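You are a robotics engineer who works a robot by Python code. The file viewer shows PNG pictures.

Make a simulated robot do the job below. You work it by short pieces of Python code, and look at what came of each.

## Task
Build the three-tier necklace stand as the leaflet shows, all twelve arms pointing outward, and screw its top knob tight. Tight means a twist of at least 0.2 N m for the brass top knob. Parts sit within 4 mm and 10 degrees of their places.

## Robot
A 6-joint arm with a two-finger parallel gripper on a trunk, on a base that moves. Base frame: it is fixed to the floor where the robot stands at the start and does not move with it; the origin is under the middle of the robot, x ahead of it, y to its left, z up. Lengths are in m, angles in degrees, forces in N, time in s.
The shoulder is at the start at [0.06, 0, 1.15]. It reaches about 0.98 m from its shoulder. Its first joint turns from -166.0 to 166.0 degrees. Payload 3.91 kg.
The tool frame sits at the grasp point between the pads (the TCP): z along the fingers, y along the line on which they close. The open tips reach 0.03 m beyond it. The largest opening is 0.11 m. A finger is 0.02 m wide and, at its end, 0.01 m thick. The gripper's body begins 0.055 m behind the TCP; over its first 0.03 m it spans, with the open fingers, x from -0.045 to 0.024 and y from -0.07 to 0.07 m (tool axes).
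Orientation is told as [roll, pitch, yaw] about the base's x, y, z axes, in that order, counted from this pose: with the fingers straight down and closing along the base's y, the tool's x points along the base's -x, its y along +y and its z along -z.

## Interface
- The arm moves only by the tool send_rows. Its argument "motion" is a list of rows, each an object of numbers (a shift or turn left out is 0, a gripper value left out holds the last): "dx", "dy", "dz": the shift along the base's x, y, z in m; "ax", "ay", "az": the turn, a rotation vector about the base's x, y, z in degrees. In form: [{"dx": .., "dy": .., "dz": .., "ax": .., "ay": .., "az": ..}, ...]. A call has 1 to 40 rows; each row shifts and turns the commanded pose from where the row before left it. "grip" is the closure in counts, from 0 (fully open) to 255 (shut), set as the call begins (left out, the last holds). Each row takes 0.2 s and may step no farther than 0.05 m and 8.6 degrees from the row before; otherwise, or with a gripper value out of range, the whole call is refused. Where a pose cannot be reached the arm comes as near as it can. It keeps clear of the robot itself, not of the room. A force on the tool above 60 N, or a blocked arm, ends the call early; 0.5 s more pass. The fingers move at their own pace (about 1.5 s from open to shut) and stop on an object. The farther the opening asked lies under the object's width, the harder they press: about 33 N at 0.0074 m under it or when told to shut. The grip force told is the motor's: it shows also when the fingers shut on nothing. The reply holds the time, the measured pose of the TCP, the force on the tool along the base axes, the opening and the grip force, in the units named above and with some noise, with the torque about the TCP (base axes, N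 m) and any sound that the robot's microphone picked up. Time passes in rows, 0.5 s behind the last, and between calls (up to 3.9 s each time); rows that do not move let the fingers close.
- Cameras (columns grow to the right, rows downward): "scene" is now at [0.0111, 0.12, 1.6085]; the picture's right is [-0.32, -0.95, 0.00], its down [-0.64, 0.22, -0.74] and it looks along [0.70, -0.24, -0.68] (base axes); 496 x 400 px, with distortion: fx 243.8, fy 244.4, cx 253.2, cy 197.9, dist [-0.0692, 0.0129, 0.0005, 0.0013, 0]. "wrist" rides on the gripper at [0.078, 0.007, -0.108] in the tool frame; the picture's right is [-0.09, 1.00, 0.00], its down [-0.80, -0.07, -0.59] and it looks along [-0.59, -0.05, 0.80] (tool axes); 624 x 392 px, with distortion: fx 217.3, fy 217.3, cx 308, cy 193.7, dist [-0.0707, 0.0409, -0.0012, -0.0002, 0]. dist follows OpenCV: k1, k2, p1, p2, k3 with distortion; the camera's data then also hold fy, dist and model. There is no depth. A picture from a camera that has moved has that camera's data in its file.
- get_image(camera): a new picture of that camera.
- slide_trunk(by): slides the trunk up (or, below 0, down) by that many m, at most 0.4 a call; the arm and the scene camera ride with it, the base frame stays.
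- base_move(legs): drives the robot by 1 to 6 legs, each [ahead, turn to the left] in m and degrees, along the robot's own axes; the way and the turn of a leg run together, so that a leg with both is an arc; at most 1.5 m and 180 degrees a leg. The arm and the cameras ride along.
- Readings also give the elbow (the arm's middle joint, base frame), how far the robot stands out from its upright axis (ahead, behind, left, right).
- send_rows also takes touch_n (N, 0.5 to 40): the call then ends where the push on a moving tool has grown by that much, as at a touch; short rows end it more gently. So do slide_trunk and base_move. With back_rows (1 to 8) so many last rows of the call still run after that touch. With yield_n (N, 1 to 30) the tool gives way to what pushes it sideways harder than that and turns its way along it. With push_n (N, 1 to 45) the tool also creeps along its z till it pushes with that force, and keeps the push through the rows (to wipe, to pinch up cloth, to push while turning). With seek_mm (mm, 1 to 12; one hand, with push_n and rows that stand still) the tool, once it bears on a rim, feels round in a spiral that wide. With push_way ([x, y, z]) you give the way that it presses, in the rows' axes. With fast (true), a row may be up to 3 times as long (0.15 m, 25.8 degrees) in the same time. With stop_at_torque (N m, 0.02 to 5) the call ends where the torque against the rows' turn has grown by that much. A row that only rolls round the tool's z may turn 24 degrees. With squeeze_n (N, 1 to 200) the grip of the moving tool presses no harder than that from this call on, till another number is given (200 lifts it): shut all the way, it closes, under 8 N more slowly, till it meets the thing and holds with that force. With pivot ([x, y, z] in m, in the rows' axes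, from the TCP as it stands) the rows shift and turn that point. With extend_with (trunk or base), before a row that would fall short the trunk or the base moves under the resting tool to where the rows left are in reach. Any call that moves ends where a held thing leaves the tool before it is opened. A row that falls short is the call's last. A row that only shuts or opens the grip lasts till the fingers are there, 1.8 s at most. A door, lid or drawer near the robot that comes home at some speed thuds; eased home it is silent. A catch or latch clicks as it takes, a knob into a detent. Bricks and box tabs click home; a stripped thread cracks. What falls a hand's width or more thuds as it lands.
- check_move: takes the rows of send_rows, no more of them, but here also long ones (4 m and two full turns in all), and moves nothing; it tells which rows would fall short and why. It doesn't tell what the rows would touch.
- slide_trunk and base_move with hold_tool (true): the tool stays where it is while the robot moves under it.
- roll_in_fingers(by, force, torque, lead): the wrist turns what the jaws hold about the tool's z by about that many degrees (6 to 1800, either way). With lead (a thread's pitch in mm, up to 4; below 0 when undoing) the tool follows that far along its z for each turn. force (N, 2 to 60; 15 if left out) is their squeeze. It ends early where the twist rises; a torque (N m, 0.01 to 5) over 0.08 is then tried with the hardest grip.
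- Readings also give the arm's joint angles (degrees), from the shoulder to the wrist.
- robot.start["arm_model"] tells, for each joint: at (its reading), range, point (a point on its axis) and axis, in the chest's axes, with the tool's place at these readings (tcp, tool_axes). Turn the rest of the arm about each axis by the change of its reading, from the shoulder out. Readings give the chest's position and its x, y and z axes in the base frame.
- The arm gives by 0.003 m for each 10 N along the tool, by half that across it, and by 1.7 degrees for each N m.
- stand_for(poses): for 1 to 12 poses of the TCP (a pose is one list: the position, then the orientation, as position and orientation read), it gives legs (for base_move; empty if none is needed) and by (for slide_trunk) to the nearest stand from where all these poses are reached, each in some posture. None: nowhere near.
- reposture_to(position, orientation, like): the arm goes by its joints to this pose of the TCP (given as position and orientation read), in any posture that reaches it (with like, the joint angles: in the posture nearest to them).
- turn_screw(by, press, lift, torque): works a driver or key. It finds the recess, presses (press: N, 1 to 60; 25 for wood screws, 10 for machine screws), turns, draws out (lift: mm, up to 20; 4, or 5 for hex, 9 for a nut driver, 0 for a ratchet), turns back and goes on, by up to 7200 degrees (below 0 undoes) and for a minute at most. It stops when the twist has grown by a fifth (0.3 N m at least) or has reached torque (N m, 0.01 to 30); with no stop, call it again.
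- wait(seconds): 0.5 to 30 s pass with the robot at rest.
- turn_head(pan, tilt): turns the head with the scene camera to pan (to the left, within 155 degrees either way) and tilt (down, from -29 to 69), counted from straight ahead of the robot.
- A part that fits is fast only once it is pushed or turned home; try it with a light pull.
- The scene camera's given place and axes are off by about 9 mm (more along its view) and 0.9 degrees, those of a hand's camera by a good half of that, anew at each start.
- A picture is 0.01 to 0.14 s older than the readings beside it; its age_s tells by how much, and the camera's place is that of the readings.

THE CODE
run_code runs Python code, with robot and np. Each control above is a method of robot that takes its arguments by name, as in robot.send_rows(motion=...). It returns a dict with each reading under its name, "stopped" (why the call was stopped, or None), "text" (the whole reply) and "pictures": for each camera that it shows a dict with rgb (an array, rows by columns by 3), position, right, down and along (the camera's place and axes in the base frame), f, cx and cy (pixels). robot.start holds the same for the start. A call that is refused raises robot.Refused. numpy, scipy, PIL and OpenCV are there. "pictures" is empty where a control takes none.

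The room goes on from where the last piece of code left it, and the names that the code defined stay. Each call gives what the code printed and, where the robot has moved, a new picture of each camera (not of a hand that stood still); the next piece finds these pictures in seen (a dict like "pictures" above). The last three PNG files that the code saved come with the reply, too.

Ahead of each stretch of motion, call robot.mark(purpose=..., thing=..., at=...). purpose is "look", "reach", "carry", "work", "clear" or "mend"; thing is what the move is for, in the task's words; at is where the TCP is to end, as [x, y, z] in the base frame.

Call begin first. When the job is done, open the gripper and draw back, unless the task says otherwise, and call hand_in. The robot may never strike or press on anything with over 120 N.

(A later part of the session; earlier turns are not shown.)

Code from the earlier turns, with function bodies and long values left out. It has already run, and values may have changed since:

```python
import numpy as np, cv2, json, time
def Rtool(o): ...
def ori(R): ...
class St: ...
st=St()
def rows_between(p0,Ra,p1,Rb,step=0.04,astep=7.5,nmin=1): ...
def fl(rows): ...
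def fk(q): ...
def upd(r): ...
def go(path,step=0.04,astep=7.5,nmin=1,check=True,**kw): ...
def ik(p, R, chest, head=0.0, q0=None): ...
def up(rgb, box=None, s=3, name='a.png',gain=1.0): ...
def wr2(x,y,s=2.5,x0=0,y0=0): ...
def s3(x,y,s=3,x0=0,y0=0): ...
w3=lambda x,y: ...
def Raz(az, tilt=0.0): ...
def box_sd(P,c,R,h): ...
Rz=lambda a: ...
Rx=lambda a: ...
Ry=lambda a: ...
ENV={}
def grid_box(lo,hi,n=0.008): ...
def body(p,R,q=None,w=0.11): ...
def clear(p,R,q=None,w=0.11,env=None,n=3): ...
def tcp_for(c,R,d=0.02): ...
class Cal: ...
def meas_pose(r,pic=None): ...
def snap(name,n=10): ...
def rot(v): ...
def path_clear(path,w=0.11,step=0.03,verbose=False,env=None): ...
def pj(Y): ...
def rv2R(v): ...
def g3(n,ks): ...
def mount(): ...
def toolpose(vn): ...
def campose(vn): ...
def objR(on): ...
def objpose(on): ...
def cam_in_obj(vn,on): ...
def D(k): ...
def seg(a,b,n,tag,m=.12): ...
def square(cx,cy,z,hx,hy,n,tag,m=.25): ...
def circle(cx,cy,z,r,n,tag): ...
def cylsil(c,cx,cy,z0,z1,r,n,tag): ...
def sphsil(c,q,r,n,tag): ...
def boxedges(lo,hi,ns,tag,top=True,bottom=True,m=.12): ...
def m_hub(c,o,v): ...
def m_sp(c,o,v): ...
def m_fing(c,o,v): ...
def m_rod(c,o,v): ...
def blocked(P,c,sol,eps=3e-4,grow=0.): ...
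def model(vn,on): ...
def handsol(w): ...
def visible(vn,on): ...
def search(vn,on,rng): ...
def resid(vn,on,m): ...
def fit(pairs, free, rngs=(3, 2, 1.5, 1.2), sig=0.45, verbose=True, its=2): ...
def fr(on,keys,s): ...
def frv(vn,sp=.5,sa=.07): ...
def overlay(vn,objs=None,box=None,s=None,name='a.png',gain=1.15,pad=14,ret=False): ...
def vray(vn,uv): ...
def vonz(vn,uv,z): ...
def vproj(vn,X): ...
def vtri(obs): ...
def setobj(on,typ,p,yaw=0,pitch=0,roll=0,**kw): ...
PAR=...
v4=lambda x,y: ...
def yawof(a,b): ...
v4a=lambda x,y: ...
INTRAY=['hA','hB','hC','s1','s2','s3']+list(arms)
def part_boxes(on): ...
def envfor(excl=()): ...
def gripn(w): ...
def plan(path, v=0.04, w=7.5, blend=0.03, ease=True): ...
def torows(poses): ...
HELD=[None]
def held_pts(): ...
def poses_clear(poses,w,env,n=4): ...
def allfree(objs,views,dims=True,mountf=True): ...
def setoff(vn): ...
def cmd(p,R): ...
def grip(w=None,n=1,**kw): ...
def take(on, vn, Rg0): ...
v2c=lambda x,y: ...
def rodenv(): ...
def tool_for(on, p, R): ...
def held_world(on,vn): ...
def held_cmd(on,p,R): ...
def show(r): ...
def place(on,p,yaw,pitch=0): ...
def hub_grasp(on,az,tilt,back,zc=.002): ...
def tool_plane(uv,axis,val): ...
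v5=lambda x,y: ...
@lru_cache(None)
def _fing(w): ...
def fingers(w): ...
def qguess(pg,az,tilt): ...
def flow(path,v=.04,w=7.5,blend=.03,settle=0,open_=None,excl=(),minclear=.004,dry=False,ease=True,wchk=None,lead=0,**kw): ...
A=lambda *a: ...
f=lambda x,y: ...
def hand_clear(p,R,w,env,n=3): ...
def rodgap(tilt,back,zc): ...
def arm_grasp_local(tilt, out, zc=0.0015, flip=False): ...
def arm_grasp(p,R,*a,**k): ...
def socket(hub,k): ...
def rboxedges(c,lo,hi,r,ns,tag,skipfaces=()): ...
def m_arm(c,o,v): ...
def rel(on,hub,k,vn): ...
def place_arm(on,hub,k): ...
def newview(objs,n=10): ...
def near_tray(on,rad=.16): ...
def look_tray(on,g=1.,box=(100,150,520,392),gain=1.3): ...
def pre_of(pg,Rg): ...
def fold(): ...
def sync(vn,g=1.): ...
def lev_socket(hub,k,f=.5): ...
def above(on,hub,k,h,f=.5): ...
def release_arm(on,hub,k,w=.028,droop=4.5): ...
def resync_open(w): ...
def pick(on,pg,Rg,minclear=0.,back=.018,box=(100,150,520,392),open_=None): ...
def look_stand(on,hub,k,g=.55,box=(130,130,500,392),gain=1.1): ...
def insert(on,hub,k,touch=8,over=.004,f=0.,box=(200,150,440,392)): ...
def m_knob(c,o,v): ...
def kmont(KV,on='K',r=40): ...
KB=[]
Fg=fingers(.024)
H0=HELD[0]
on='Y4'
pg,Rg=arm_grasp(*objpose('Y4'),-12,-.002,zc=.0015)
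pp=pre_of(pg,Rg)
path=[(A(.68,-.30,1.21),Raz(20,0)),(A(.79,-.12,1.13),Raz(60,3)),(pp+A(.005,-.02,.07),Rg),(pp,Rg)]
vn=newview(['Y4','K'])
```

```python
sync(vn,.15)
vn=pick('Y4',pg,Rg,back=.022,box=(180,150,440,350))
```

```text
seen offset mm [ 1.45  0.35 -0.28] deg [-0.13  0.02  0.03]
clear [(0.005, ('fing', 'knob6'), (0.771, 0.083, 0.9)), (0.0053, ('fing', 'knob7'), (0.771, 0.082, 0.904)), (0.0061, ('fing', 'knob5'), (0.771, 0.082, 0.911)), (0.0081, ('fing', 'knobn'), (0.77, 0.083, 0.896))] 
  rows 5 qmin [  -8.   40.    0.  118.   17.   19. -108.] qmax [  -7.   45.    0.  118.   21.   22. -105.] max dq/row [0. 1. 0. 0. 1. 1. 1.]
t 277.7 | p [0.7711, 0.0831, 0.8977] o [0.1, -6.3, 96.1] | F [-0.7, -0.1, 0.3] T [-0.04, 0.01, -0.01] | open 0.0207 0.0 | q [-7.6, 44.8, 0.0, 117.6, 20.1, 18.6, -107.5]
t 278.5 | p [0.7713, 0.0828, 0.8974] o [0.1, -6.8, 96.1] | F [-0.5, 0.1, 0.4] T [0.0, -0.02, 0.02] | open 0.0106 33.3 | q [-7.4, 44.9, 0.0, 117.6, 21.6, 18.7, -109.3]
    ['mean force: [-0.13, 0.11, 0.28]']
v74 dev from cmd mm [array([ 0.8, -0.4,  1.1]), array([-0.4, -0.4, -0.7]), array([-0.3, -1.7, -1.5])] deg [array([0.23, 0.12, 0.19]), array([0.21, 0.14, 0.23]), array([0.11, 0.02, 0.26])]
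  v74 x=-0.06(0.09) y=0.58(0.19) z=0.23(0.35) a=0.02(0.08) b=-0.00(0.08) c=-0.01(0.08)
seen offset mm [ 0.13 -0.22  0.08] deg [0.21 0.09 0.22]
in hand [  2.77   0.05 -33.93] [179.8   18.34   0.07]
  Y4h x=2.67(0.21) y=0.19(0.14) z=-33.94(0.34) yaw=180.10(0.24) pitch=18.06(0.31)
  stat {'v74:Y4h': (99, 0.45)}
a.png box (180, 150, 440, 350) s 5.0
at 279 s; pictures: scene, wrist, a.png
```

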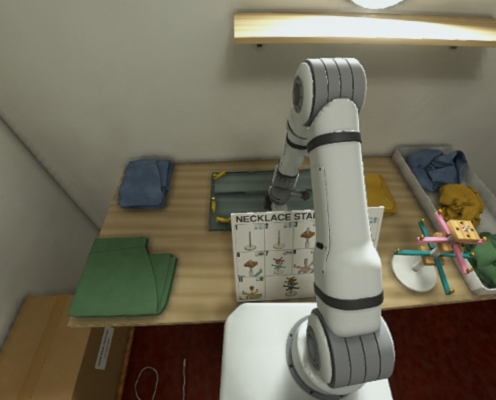

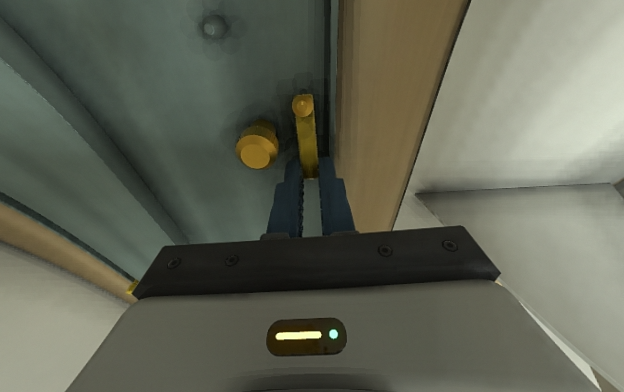

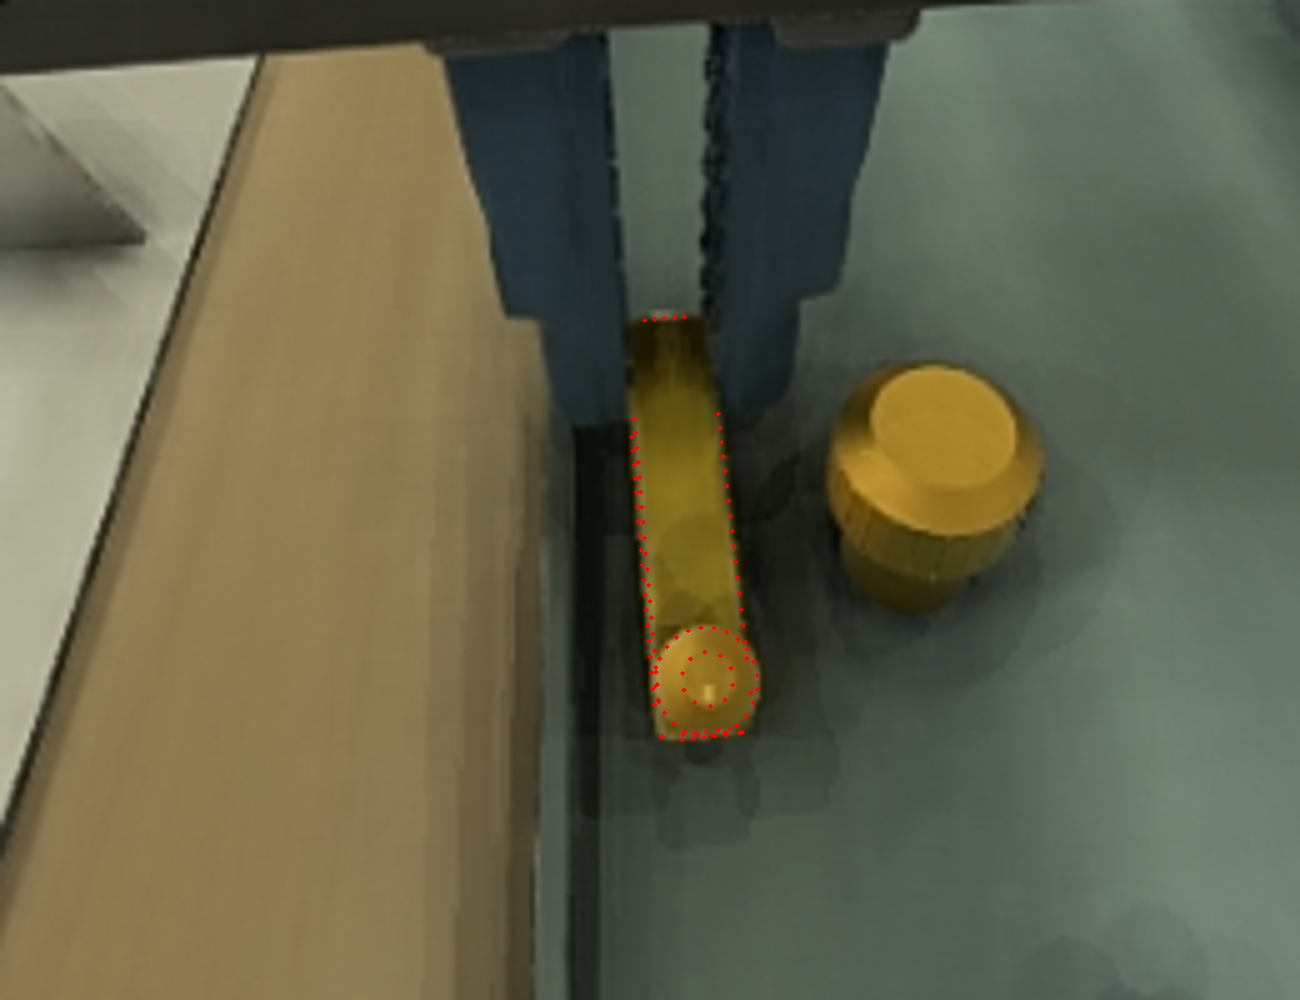

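```python
print(ENV['rod'])
pa,Ra=above('Y4h','hAs',3,.023,0.);print(pa,yawof([0,0],-Ra[:2,0]))
path=[(st.p+A(0,0,.085),st.R),(A(.785,-.12,1.10),Raz(93,0)),(A(.69,-.37,1.21),Ra),(pa+A(.01,-.008,.04),Ra),(pa,Ra)]
flow(path,v=.045,w=8.3,blend=[.04,.06,.06,.025],excl=['floor','rimF'],dry=True)
ps_,Rs_=above('Y4h','hAs',3,0.,0.);print(hand_clear(ps_,Rs_,.028,envfor(),5))
```

```text
(array([ 0.5803, -0.395 ,  0.9898]), array([[ 0.9976,  0.0698,  0.    ],
       [-0.0698,  0.9976,  0.    ],
       [ 0.    ,  0.    ,  1.    ]]), array([0.0052, 0.0052, 0.1366]))
[ 0.5793 -0.4073  1.1669] 85.89685923540587
clear [(0.007, ('held', 'hAs_0'), (0.579, -0.407, 1.167)), (0.0093, ('fing', 'knob6'), (0.771, 0.083, 0.907)), (0.0093, ('fing', 'knob7'), (0.771, 0.083, 0.907)), (0.0097, ('fing', 'rod'), (0.579, -0.407, 1.167))] 
  rows 18 qmin [  -7.   13.    0.  104.  -11.   20. -134.] qmax [  54.   43.    0.  119.   20.   53. -101.] max dq/row [5. 6. 0. 4. 4. 5. 6.]
[(0.0017, 'fing', 'hAs_0'), (0.0087, 'fing', 'rod'), (0.0199, 'fing', 's3s_0'), (0.0518, 'fing', 'P1s_0'), (0.052, 'fing', 'P2s_0')]
at 279 s; pictures: none, as the robot has not moved
```

```python
robot.mark(purpose='carry',thing='yellow arm',at=ps_.tolist())
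flow(path,v=.045,w=8.3,blend=[.04,.06,.06,.025],excl=['floor','rimF'],settle=3,minclear=.006)
vn=look_stand('Y4h','hAs',3,box=(150,150,470,392),gain=1.0)
```

```text
clear [(0.007, ('held', 'hAs_0'), (0.579, -0.407, 1.167)), (0.0093, ('fing', 'knob6'), (0.771, 0.083, 0.907)), (0.0093, ('fing', 'knob7'), (0.771, 0.083, 0.907)), (0.0097, ('fing', 'rod'), (0.579, -0.407, 1.167))] 
  rows 18 qmin [  -7.   13.    0.  104.  -11.   20. -134.] qmax [  54.   43.    0.  119.   20.   53. -101.] max dq/row [5. 6. 0. 4. 4. 5. 6.]
t 282.8 | p [0.576, -0.4055, 1.1681] o [-0.1, 11.5, 85.6] | F [-0.1, 0.6, -1.0] T [0.01, -0.04, 0.01] | open 0.0106 32.4 | q [54.7, 13.6, 0.0, 113.9, -10.4, 44.0, -133.4]
    ['mean force: [0.13, 0.04, -0.24]']
v75 dev from cmd mm [array([-3.3,  1.8,  1.2]), array([-3. ,  1.5,  0.8]), array([-2.9,  2.4,  0.7])] deg [array([ 0.  , -0.07, -0.28]), array([ 0.02, -0.09, -0.23]), array([-0.05, -0.01, -0.08])]
  v75 x=0.33(0.16) y=-0.51(0.21) z=0.14(0.37) a=-0.11(0.05) b=-0.01(0.04) c=0.00(0.07)
  hAs x=580.17(0.20) y=-395.31(0.22) z=1110.78(0.28) yaw=-3.71(0.43) pitch=0.05(0.96) roll=0.50(0.69)
  Y4h x=2.80(0.12) y=0.12(0.11) z=-33.89(0.21) yaw=180.11(0.17) pitch=18.05(0.21)
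  stat {'v75:rod': (56, 0.2), 'v75:hCs': (22, 0.4), 'v75:hBs': (23, 0.59), 'v75:hAs': (49, 0.46), 'v75:Y4h': (101, 0.42)}
seen offset mm [-2.8   1.39  1.1 ] deg [-0.12 -0.06 -0.2 ]
peg tip in socket frame mm [-1.31 -3.05  8.3 ] ypr [-0.48 -0.63  0.12]
a.png box (150, 150, 470, 392) s 4.132
at 283 s; pictures: scene, wrist, a.png
```

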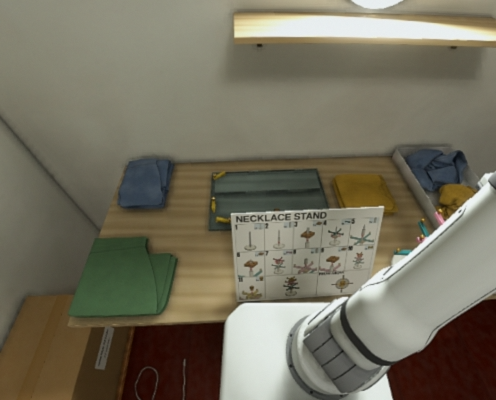

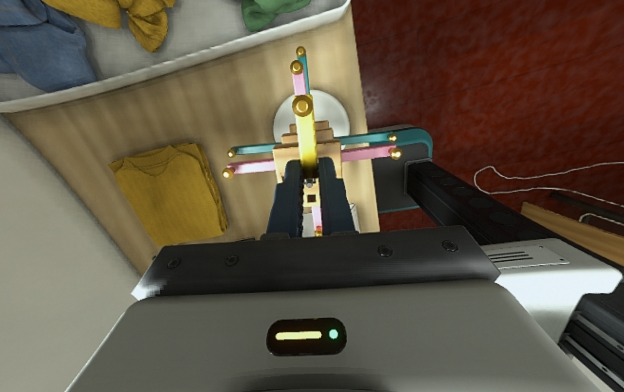

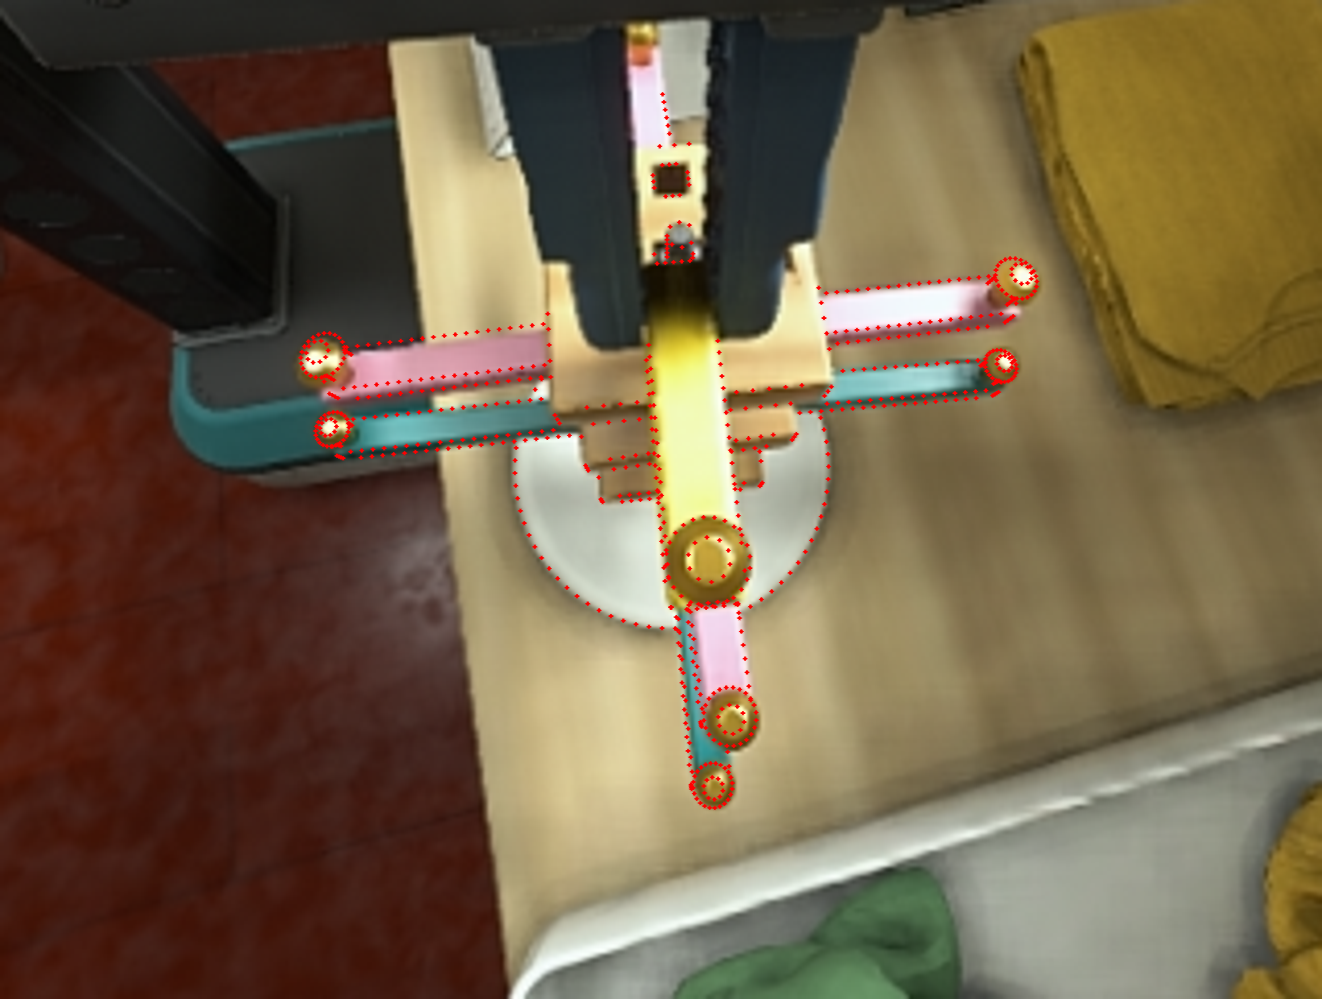

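```python
sync(vn,.75)
vn=insert('Y4h','hAs',3,box=(170,150,450,360))
```

```text
seen offset mm [-1.26  0.63  0.5 ] deg [-0.06 -0.03 -0.09]
t 285.5 | p [0.5796, -0.4087, 1.1437] o [0.0, 11.4, 86.2] | F [-0.9, 0.7, 0.5] T [0.02, 0.03, -0.02] | open 0.0106 32.7 | q [54.4, 16.0, 0.0, 114.6, -11.1, 40.9, -132.8]
    ["stopped in row 10: the force on the tool changed by as much as was asked; the commanded pose now lies on the row's line, as far along as the tool got"]
v76 dev from cmd mm [array([ 0.1, -1.2, -0.6]), array([ 1.8, -1.1,  0.8]), array([ 2.6, -1.6, -0.4])] deg [array([0.09, 0.03, 0.01]), array([-0.06, -0.03,  0.09]), array([-0.06,  0.07,  0.08])]
  v76 x=0.21(0.16) y=0.09(0.23) z=0.36(0.42) a=-0.05(0.05) b=0.05(0.04) c=-0.00(0.07)
  Y4h x=2.82(0.12) y=0.11(0.11) z=-33.78(0.18) yaw=180.08(0.18) pitch=18.10(0.23)
peg tip in socket frame mm [  1.24   1.52 -15.12] ypr [ 0.02 -0.51 -0.01]
a.png box (170, 150, 450, 360) s 4.762
at 286 s; pictures: scene, wrist, a.png
```

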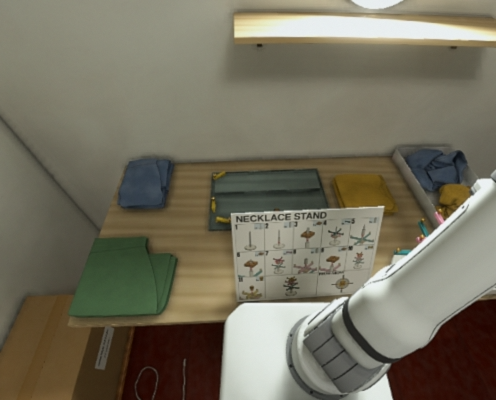

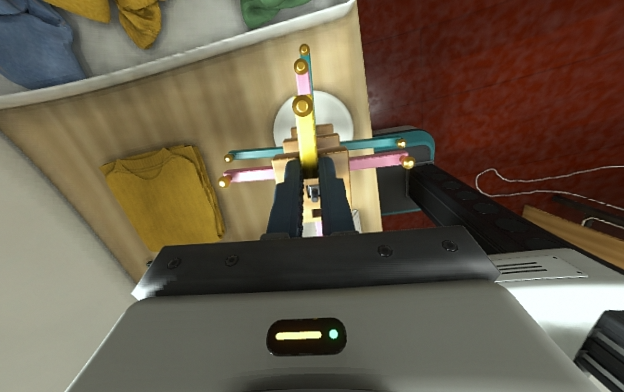

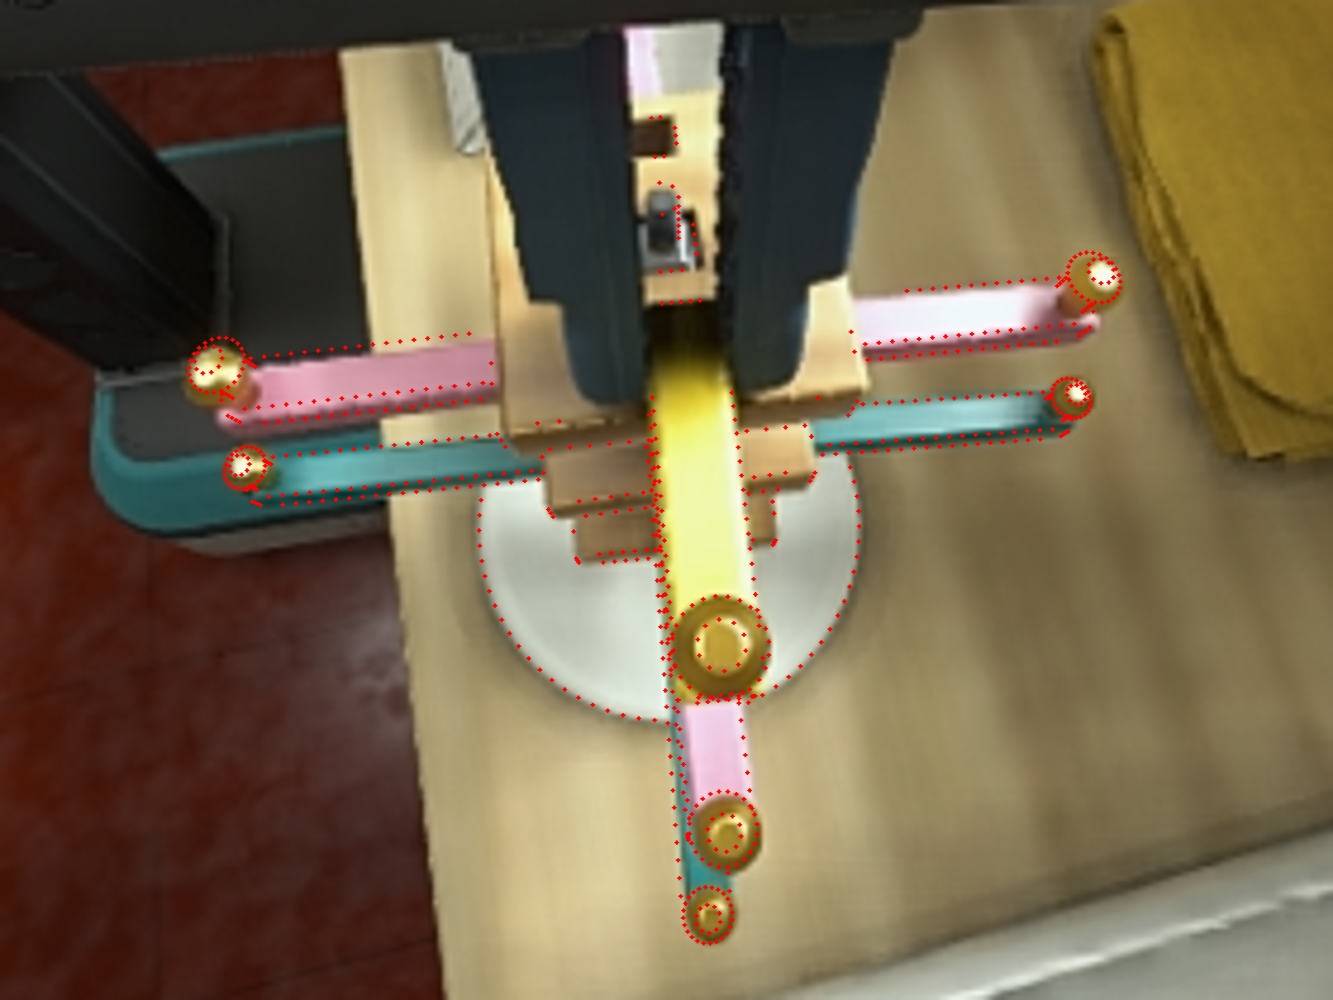

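```python
robot.mark(purpose='clear',thing='yellow arm',at=[.58,-.40,1.20])
release_arm('Y4','hAs',3)
pg,Rg=arm_grasp(*objpose('Y3'),0,.008,zc=.002);pp=pre_of(pg,Rg);print(pg,pp)
path=[(st.p-st.R[:,2]*.05,st.R),(A(.70,-.27,1.215),Raz(87,-2)),(A(.79,.05,1.12),Raz(88,10)),(pp+A(.005,-.025,.07),Rg),(pp,Rg)]
flow(path,v=.045,w=8.3,blend=[.02,.06,.06,.04],excl=['Y4s','hAs'],dry=True)
```

```text
t 286.1 | p [0.5798, -0.4092, 1.1436] o [0.0, 11.4, 86.2] | F [-1.0, -0.5, 1.1] T [0.0, 0.0, -0.01] | open 0.0278 0.0 | q [54.5, 16.1, 0.0, 114.6, -11.1, 40.9, -132.9]
    ['mean force: [-0.31, 0.73, 0.08]']
[0.7725 0.2727 0.8897] [0.7723 0.2638 0.9263]
clear [(0.0083, ('fing', 'rod'), (0.58, -0.407, 1.155)), (0.0285, ('fing', 'Y3_2'), (0.772, 0.264, 0.926)), (0.0294, ('fing', 'Y3_3'), (0.772, 0.264, 0.926)), (0.0298, ('fing', 'Y3_0'), (0.772, 0.264, 0.926))] 
  rows 21 qmin [ -24.   11.    0.  109.  -11.   23. -133.] qmax [ 54.  44.   0. 115.  47.  59. -95.] max dq/row [5. 5. 0. 2. 6. 5. 4.]
at 286 s; pictures: scene, wrist
```

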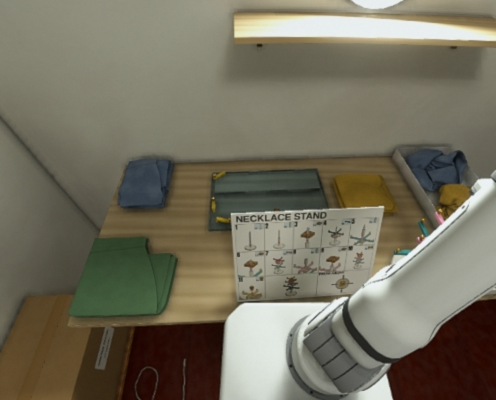

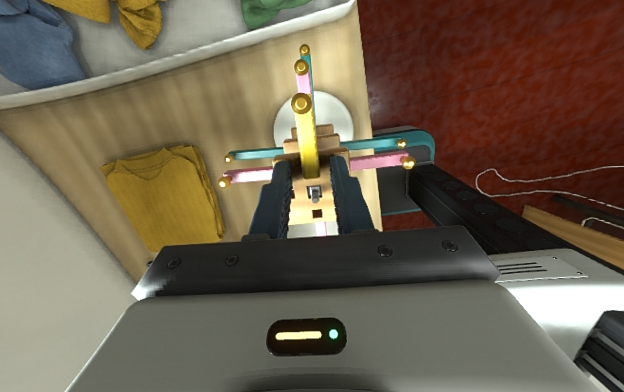

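```python
robot.mark(purpose='reach',thing='yellow arm',at=pg.tolist())
flow(path,v=.045,w=8.3,blend=[.02,.06,.06,.04],excl=['Y4s','hAs'],settle=2)
vn=look_tray('Y3',g=.55)
```

```text
clear [(0.0083, ('fing', 'rod'), (0.58, -0.407, 1.155)), (0.0285, ('fing', 'Y3_2'), (0.772, 0.264, 0.926)), (0.0294, ('fing', 'Y3_3'), (0.772, 0.264, 0.926)), (0.0298, ('fing', 'Y3_0'), (0.772, 0.264, 0.926))] 
  rows 21 qmin [ -24.   11.    0.  109.  -11.   23. -133.] qmax [ 54.  44.   0. 115.  47.  59. -95.] max dq/row [5. 5. 0. 2. 6. 5. 4.]
t 290.9 | p [0.7719, 0.2647, 0.9264] o [-0.1, -18.2, 88.6] | F [0.0, -1.1, 0.5] T [-0.01, 0.0, 0.04] | open 0.0278 0.0 | q [-23.9, 44.2, 0.0, 111.4, 46.3, 22.9, -107.4]
    ['mean force: [-0.02, 0.37, -0.25]']
v77 dev from cmd mm [array([-0.4,  0.9,  0.1]), array([ 1.1, -0. ,  2. ]), array([ 2.6, -0.2,  1.5])] deg [array([-0.21, -0.09, -0.14]), array([-0.21, -0.11, -0.2 ]), array([-0.33, -0.11, -0.1 ])]
  v77 x=0.12(0.11) y=-0.08(0.25) z=-0.41(0.28) a=-0.00(0.09) b=-0.03(0.09) c=-0.02(0.07)
  stat {'v77:Y2': (115, 0.31), 'v77:Y3': (129, 0.42)}
seen offset mm [0.99 0.25 0.6 ] deg [-0.25 -0.13 -0.17]
a.png box (100, 150, 520, 392) s 3.571
at 291 s; pictures: scene, wrist, a.png
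```

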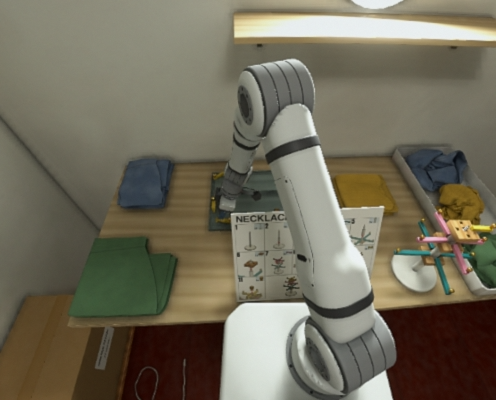

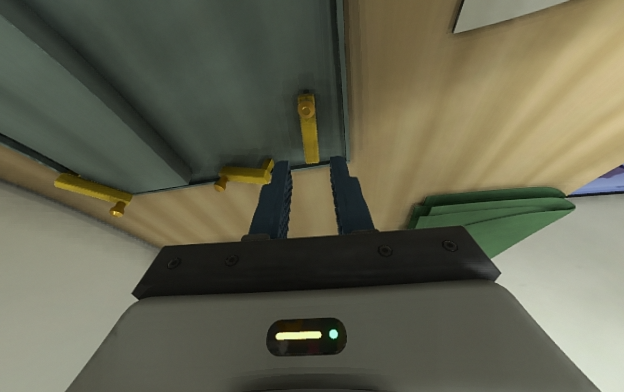

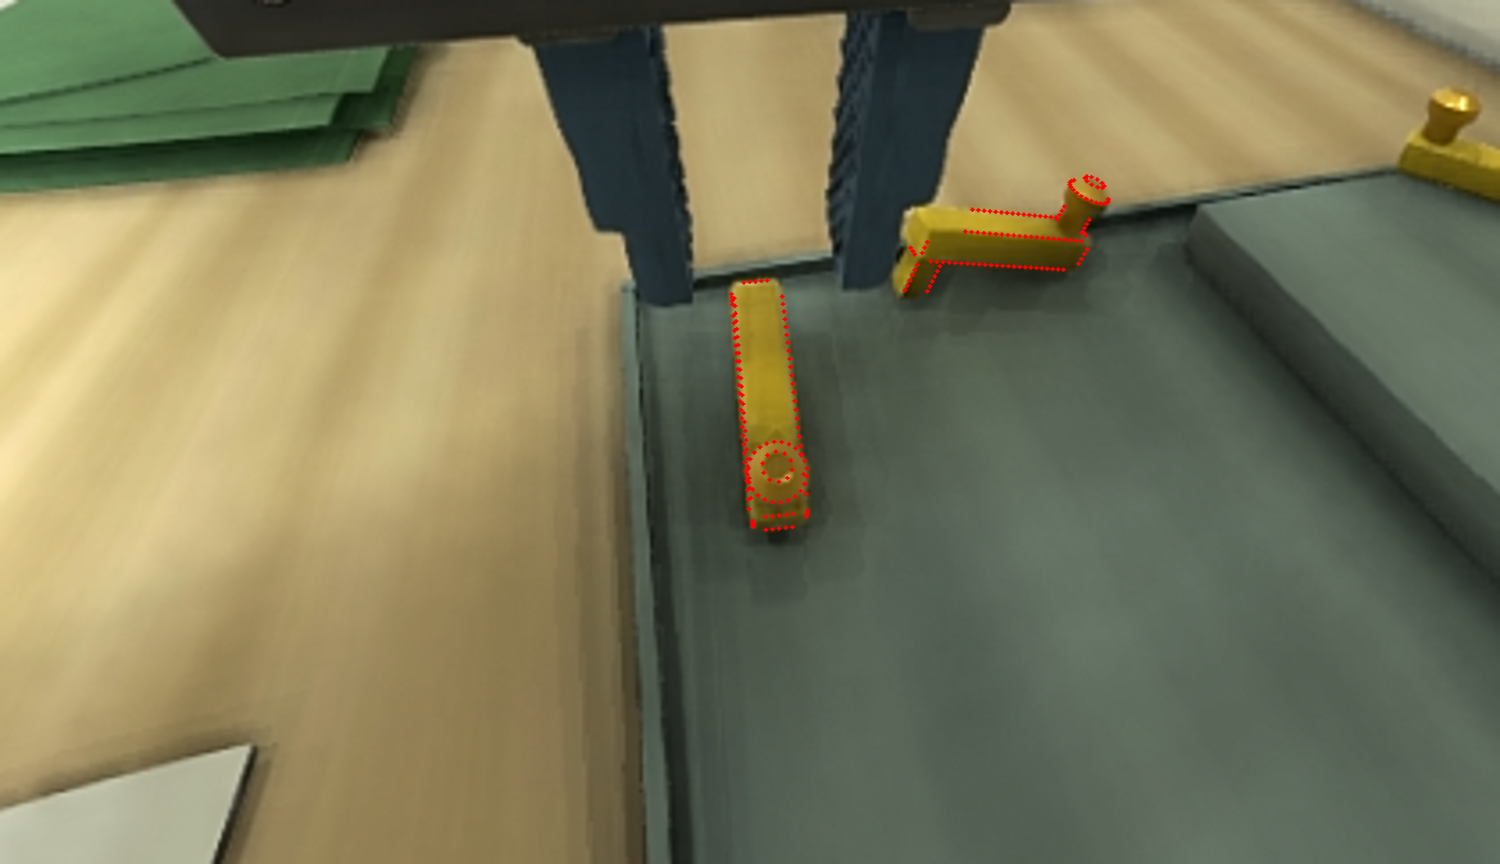

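```python
vn=pick('Y3',pg,Rg,box=(150,150,520,360))
pa,Ra=above('Y3h','hAs',2,.023,0.);print(pa,yawof([0,0],-Ra[:2,0]))
path=[(st.p+A(0.003,0,.085),st.R),(A(.785,.06,1.14),Raz(60,6)),(A(.66,-.22,1.23),Raz(15,0)),(pa+A(-.004,.015,.045),Ra),(pa,Ra)]
flow(path,v=.045,w=8.3,blend=[.04,.06,.06,.025],excl=['floor','rimF'],dry=True)
ps_,Rs_=above('Y3h','hAs',2,0.,0.);print(hand_clear(ps_,Rs_,.028,envfor(),5))
```

```text
clear [(0.0058, ('fing', 'rimF'), (0.773, 0.273, 0.89)), (0.0114, ('fing', 'floor'), (0.773, 0.273, 0.89)), (0.0252, ('fing', 'Y2_0'), (0.773, 0.273, 0.89)), (0.026, ('fing', 'Y2_1'), (0.773, 0.273, 0.89))] 
  rows 5 qmin [ -25.   45.    0.  110.   47.   21. -114.] qmax [ -24.   49.    0.  111.   53.   23. -109.] max dq/row [0. 1. 0. 0. 1. 0. 1.]
t 292.8 | p [0.7729, 0.2738, 0.8896] o [0.0, -18.2, 88.5] | F [-0.2, 0.6, -0.2] T [0.0, 0.0, 0.02] | open 0.0278 0.2 | q [-24.9, 49.2, 0.0, 109.7, 52.8, 20.5, -113.4]
t 293.6 | p [0.7733, 0.2737, 0.8893] o [0.0, -18.6, 88.4] | F [0.3, 0.5, 0.8] T [0.01, 0.01, 0.01] | open 0.0105 32.4 | q [-24.7, 49.3, 0.0, 109.7, 54.3, 20.7, -114.9]
    ['mean force: [0.26, 0.27, 0.06]']
v78 dev from cmd mm [array([ 0.8,  1. , -0.4]), array([0.3, 0.2, 0.4]), array([-0.3, -0.2,  0.3])] deg [array([ 0.2 , -0.  , -0.31]), array([ 0.29, -0.04, -0.32]), array([ 0.18, -0.04, -0.11])]
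  v78 x=-0.43(0.08) y=-0.38(0.23) z=0.08(0.20) a=0.04(0.08) b=-0.07(0.07) c=0.00(0.06)
seen offset mm [-0.09  0.05  0.07] deg [ 0.26 -0.1  -0.24]
in hand [ 17.52   0.03 -27.99] [-179.79   18.14   -0.1 ]
  Y3h x=17.37(0.35) y=-0.10(0.19) z=-27.79(0.29) yaw=-179.92(0.26) pitch=17.97(0.27)
  stat {'v78:Y3h': (87, 0.43)}
a.png box (150, 150, 520, 360) s 4.054
[ 0.5523 -0.3934  1.1656] -3.780832280106339
clear [(0.007, ('held', 'hAs_0'), (0.552, -0.393, 1.166)), (0.0111, ('held', 'rod'), (0.552, -0.393, 1.166)), (0.0156, ('fing', 'rod'), (0.552, -0.393, 1.166)), (0.016, ('held', 'Y4s_0'), (0.552, -0.393, 1.166))] 
  rows 22 qmin [ -25.    3.    0.  110.    0.   21. -112.] qmax [ 60.  48.   0. 120.  52.  60. -49.] max dq/row [6. 5. 0. 2. 8. 4. 9.]
[(0.0018, 'fing', 'hAs_0'), (0.0126, 'fing', 'Y4s_0'), (0.014, 'fing', 'Y4s_1'), (0.0153, 'fing', 'rod'), (0.0211, 'fing', 's3s_0')]
at 294 s; pictures: scene, wrist, a.png
```

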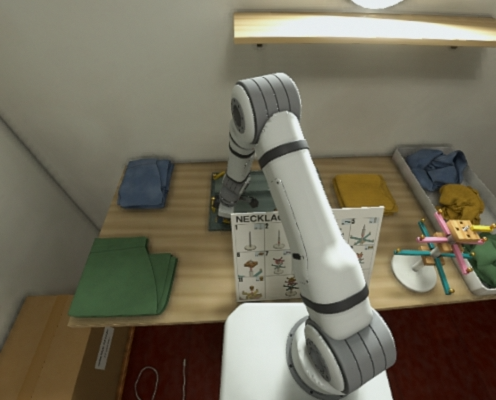

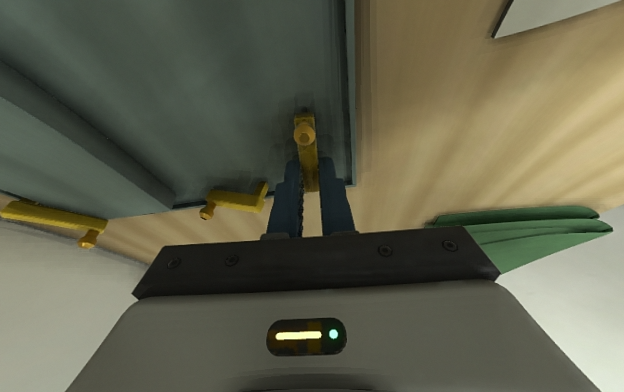

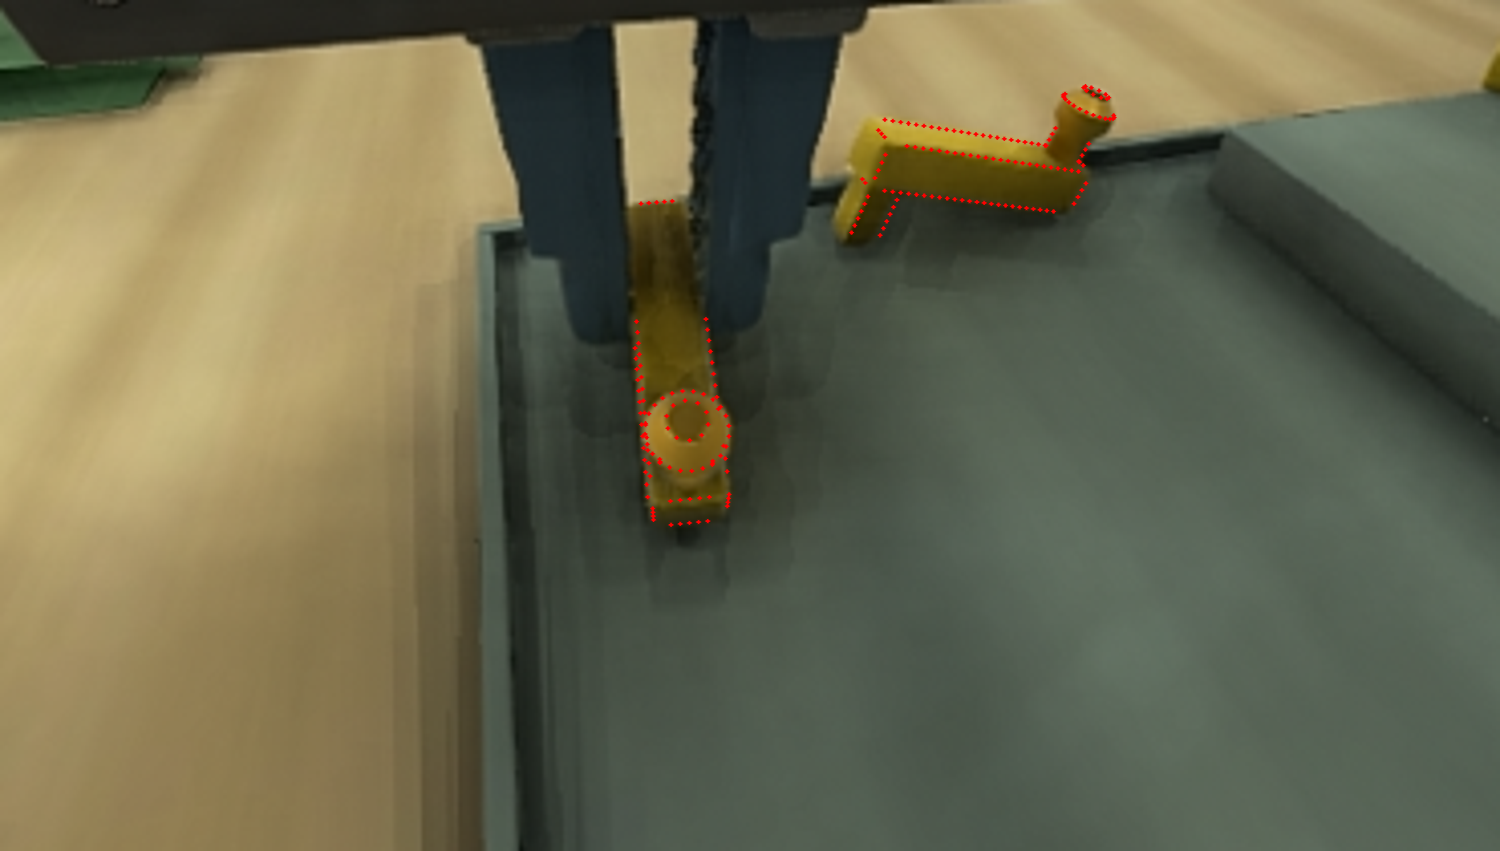

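```python
robot.mark(purpose='carry',thing='yellow arm',at=ps_.tolist())
flow(path,v=.045,w=8.3,blend=[.04,.06,.06,.025],excl=['floor','rimF'],settle=3,minclear=.006)
vn=look_stand('Y3h','hAs',2,box=(150,150,470,392),gain=1.0)
```

```text
clear [(0.007, ('held', 'hAs_0'), (0.552, -0.393, 1.166)), (0.0111, ('held', 'rod'), (0.552, -0.393, 1.166)), (0.0156, ('fing', 'rod'), (0.552, -0.393, 1.166)), (0.016, ('held', 'Y4s_0'), (0.552, -0.393, 1.166))] 
  rows 22 qmin [ -25.    3.    0.  110.    0.   21. -112.] qmax [ 60.  48.   0. 120.  52.  60. -49.] max dq/row [6. 5. 0. 2. 8. 4. 9.]
t 298.7 | p [0.5523, -0.3942, 1.1673] o [0.0, -0.5, -3.5] | F [0.5, -0.5, -0.1] T [0.01, 0.04, 0.02] | open 0.0104 32.7 | q [59.7, 14.4, 0.0, 112.1, 0.5, 53.3, -56.5]
    ['mean force: [0.33, -0.06, -0.16]']
v79 dev from cmd mm [array([ 0. , -0.8,  1.7]), array([-0.1, -0.2,  1.7]), array([0.7, 0.4, 0.4])] deg [array([ 0.02, -0.06,  0.28]), array([ 0.09, -0.01,  0.29]), array([0.15, 0.06, 0.33])]
  v79 x=-0.43(0.25) y=-0.04(0.22) z=-0.14(0.36) a=-0.06(0.05) b=-0.01(0.05) c=-0.01(0.07)
  hAs x=580.38(0.28) y=-395.40(0.23) z=1110.78(0.28) yaw=-2.13(0.46) pitch=0.38(0.55) roll=-0.20(0.90)
  Y3h x=17.32(0.18) y=0.09(0.14) z=-27.79(0.21) yaw=-179.99(0.19) pitch=18.02(0.20)
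  stat {'v79:rod': (47, 0.1), 'v79:hCs': (32, 0.33), 'v79:hBs': (29, 0.26), 'v79:hAs': (42, 0.37), 'v79:Y3h': (92, 0.56)}
seen offset mm [-0.26 -0.34  1.2 ] deg [ 0.02 -0.01  0.29]
peg tip in socket frame mm [ 0.52 -0.5   8.08] ypr [-1.34  0.44 -0.21]
a.png box (150, 150, 470, 392) s 4.132
at 299 s; pictures: scene, wrist, a.png
```

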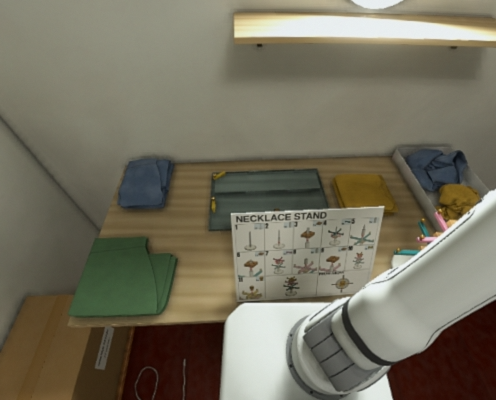

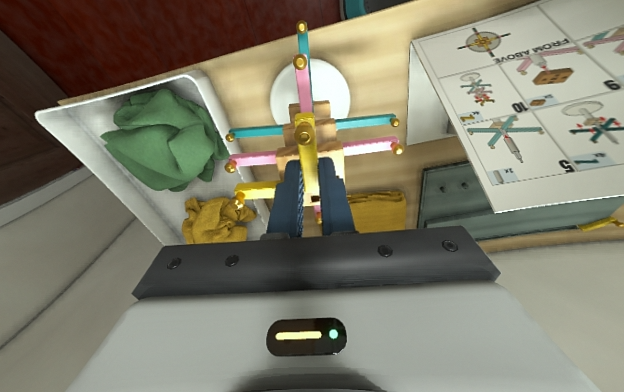

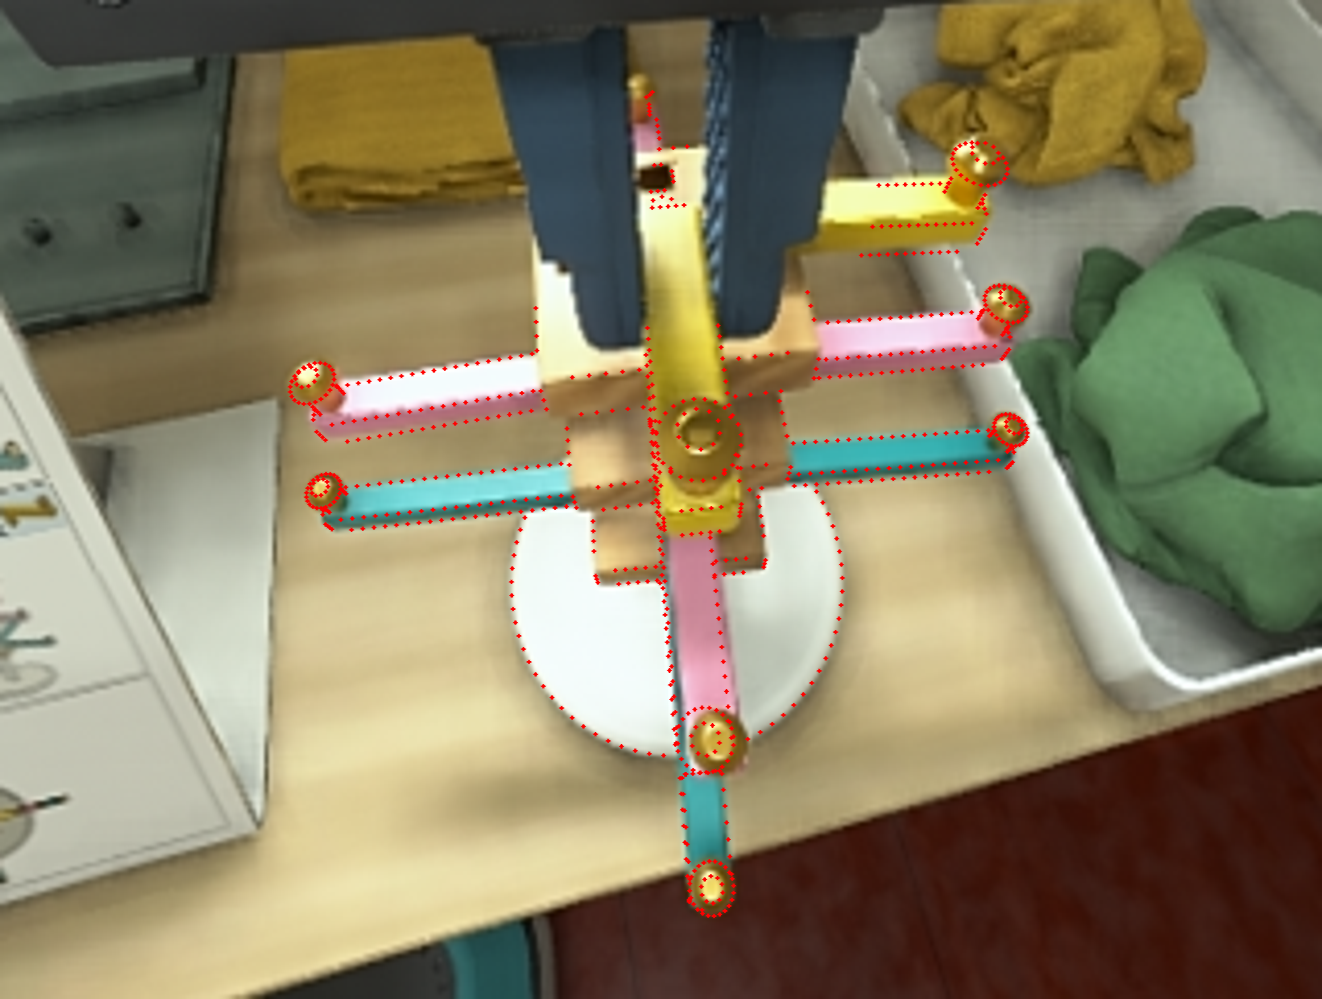

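```python
PAR['hAs.yaw']=-2.8;PAR['hAs.x']=580.25
vn=insert('Y3h','hAs',2,box=(170,150,450,380))
```

```text
t 301.4 | p [0.5514, -0.3934, 1.1426] o [0.0, -0.5, -3.0] | F [-1.5, 0.0, 2.5] T [0.0, 0.01, -0.03] | open 0.0104 33.1 | q [59.7, 16.3, 0.0, 113.7, 0.6, 49.8, -57.1]
    ["stopped in row 10: the force on the tool changed by as much as was asked; the commanded pose now lies on the row's line, as far along as the tool got"]
v80 dev from cmd mm [array([-1. ,  0.7, -0.3]), array([0.1, 0.4, 0.5]), array([ 0.4, -0.2,  0.3])] deg [array([-0.  , -0.11, -0.19]), array([ 0.09, -0.12, -0.17]), array([-0.01, -0.03, -0.03])]
  v80 x=-0.23(0.24) y=-0.40(0.13) z=-0.04(0.31) a=-0.08(0.04) b=-0.01(0.05) c=-0.01(0.07)
  Y3h x=17.34(0.16) y=0.19(0.14) z=-27.70(0.16) yaw=-179.95(0.19) pitch=18.10(0.21)
peg tip in socket frame mm [  0.28  -0.04 -15.65] ypr [-0.1   0.56 -0.16]
a.png box (170, 150, 450, 380) s 4.348
at 301 s; pictures: scene, wrist, a.png
```

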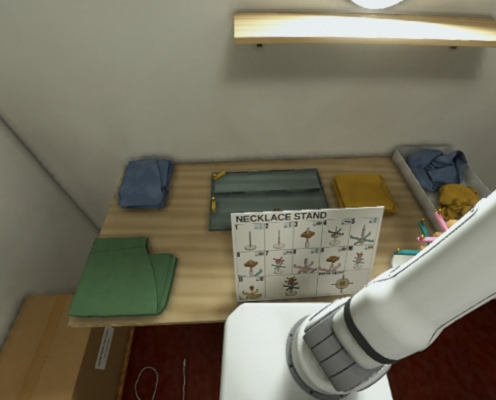

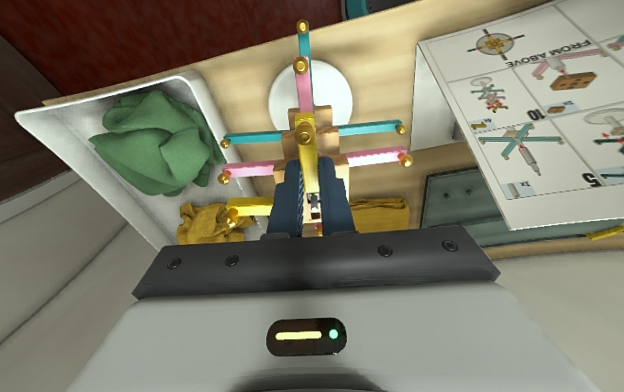

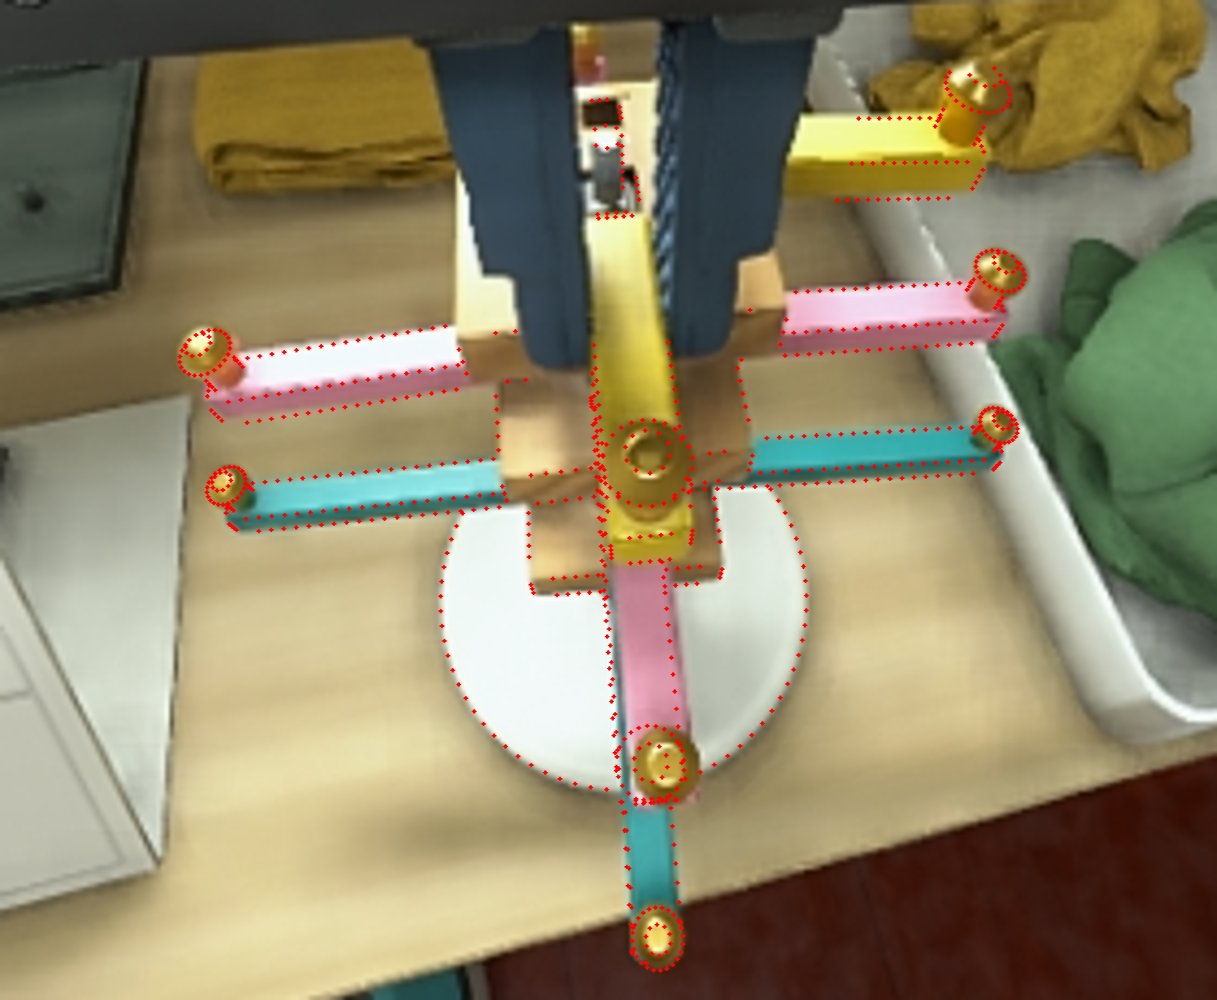

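```python
robot.mark(purpose='clear',thing='yellow arm',at=[.555,-.385,1.20])
release_arm('Y3','hAs',2)
pg,Rg=arm_grasp(*objpose('Y2'),12,.008,zc=.002,flip=True);pp=pre_of(pg,Rg);print(pg,pp)
path=[(st.p-st.R[:,2]*.055,st.R),(A(.67,-.20,1.215),Raz(0,0)),(A(.80,.12,1.12),Raz(5,-3)),(pp+A(0,-.025,.07),Rg),(pp,Rg)]
flow(path,v=.045,w=8.3,blend=[.02,.06,.06,.04],excl=['Y3s','hAs'],dry=True)
```

```text
t 302.2 | p [0.5518, -0.3939, 1.1429] o [0.0, -0.5, -3.0] | F [-0.1, 0.2, -0.1] T [-0.01, -0.02, 0.02] | open 0.028 0.1 | q [59.7, 16.4, 0.0, 113.7, 0.6, 49.7, -57.1]
    ['mean force: [-0.17, 0.22, 1.11]']
[0.8341 0.3121 0.893 ] [0.8372 0.3125 0.9308]
clear [(0.0126, ('fing', 'Y4s_0'), (0.552, -0.394, 1.154)), (0.0154, ('fing', 'rod'), (0.552, -0.394, 1.154)), (0.0185, ('fing', 'Y4s_1'), (0.552, -0.394, 1.154)), (0.0298, ('fing', 'Y2_0'), (0.837, 0.312, 0.931))] 
  rows 22 qmin [-30.   4.   0.  83.  -0.  48. -57.] qmax [ 60.  55.   0. 119.   3.  58.  20.] max dq/row [6. 5. 0. 5. 1. 5. 6.]
at 302 s; pictures: scene, wrist
```

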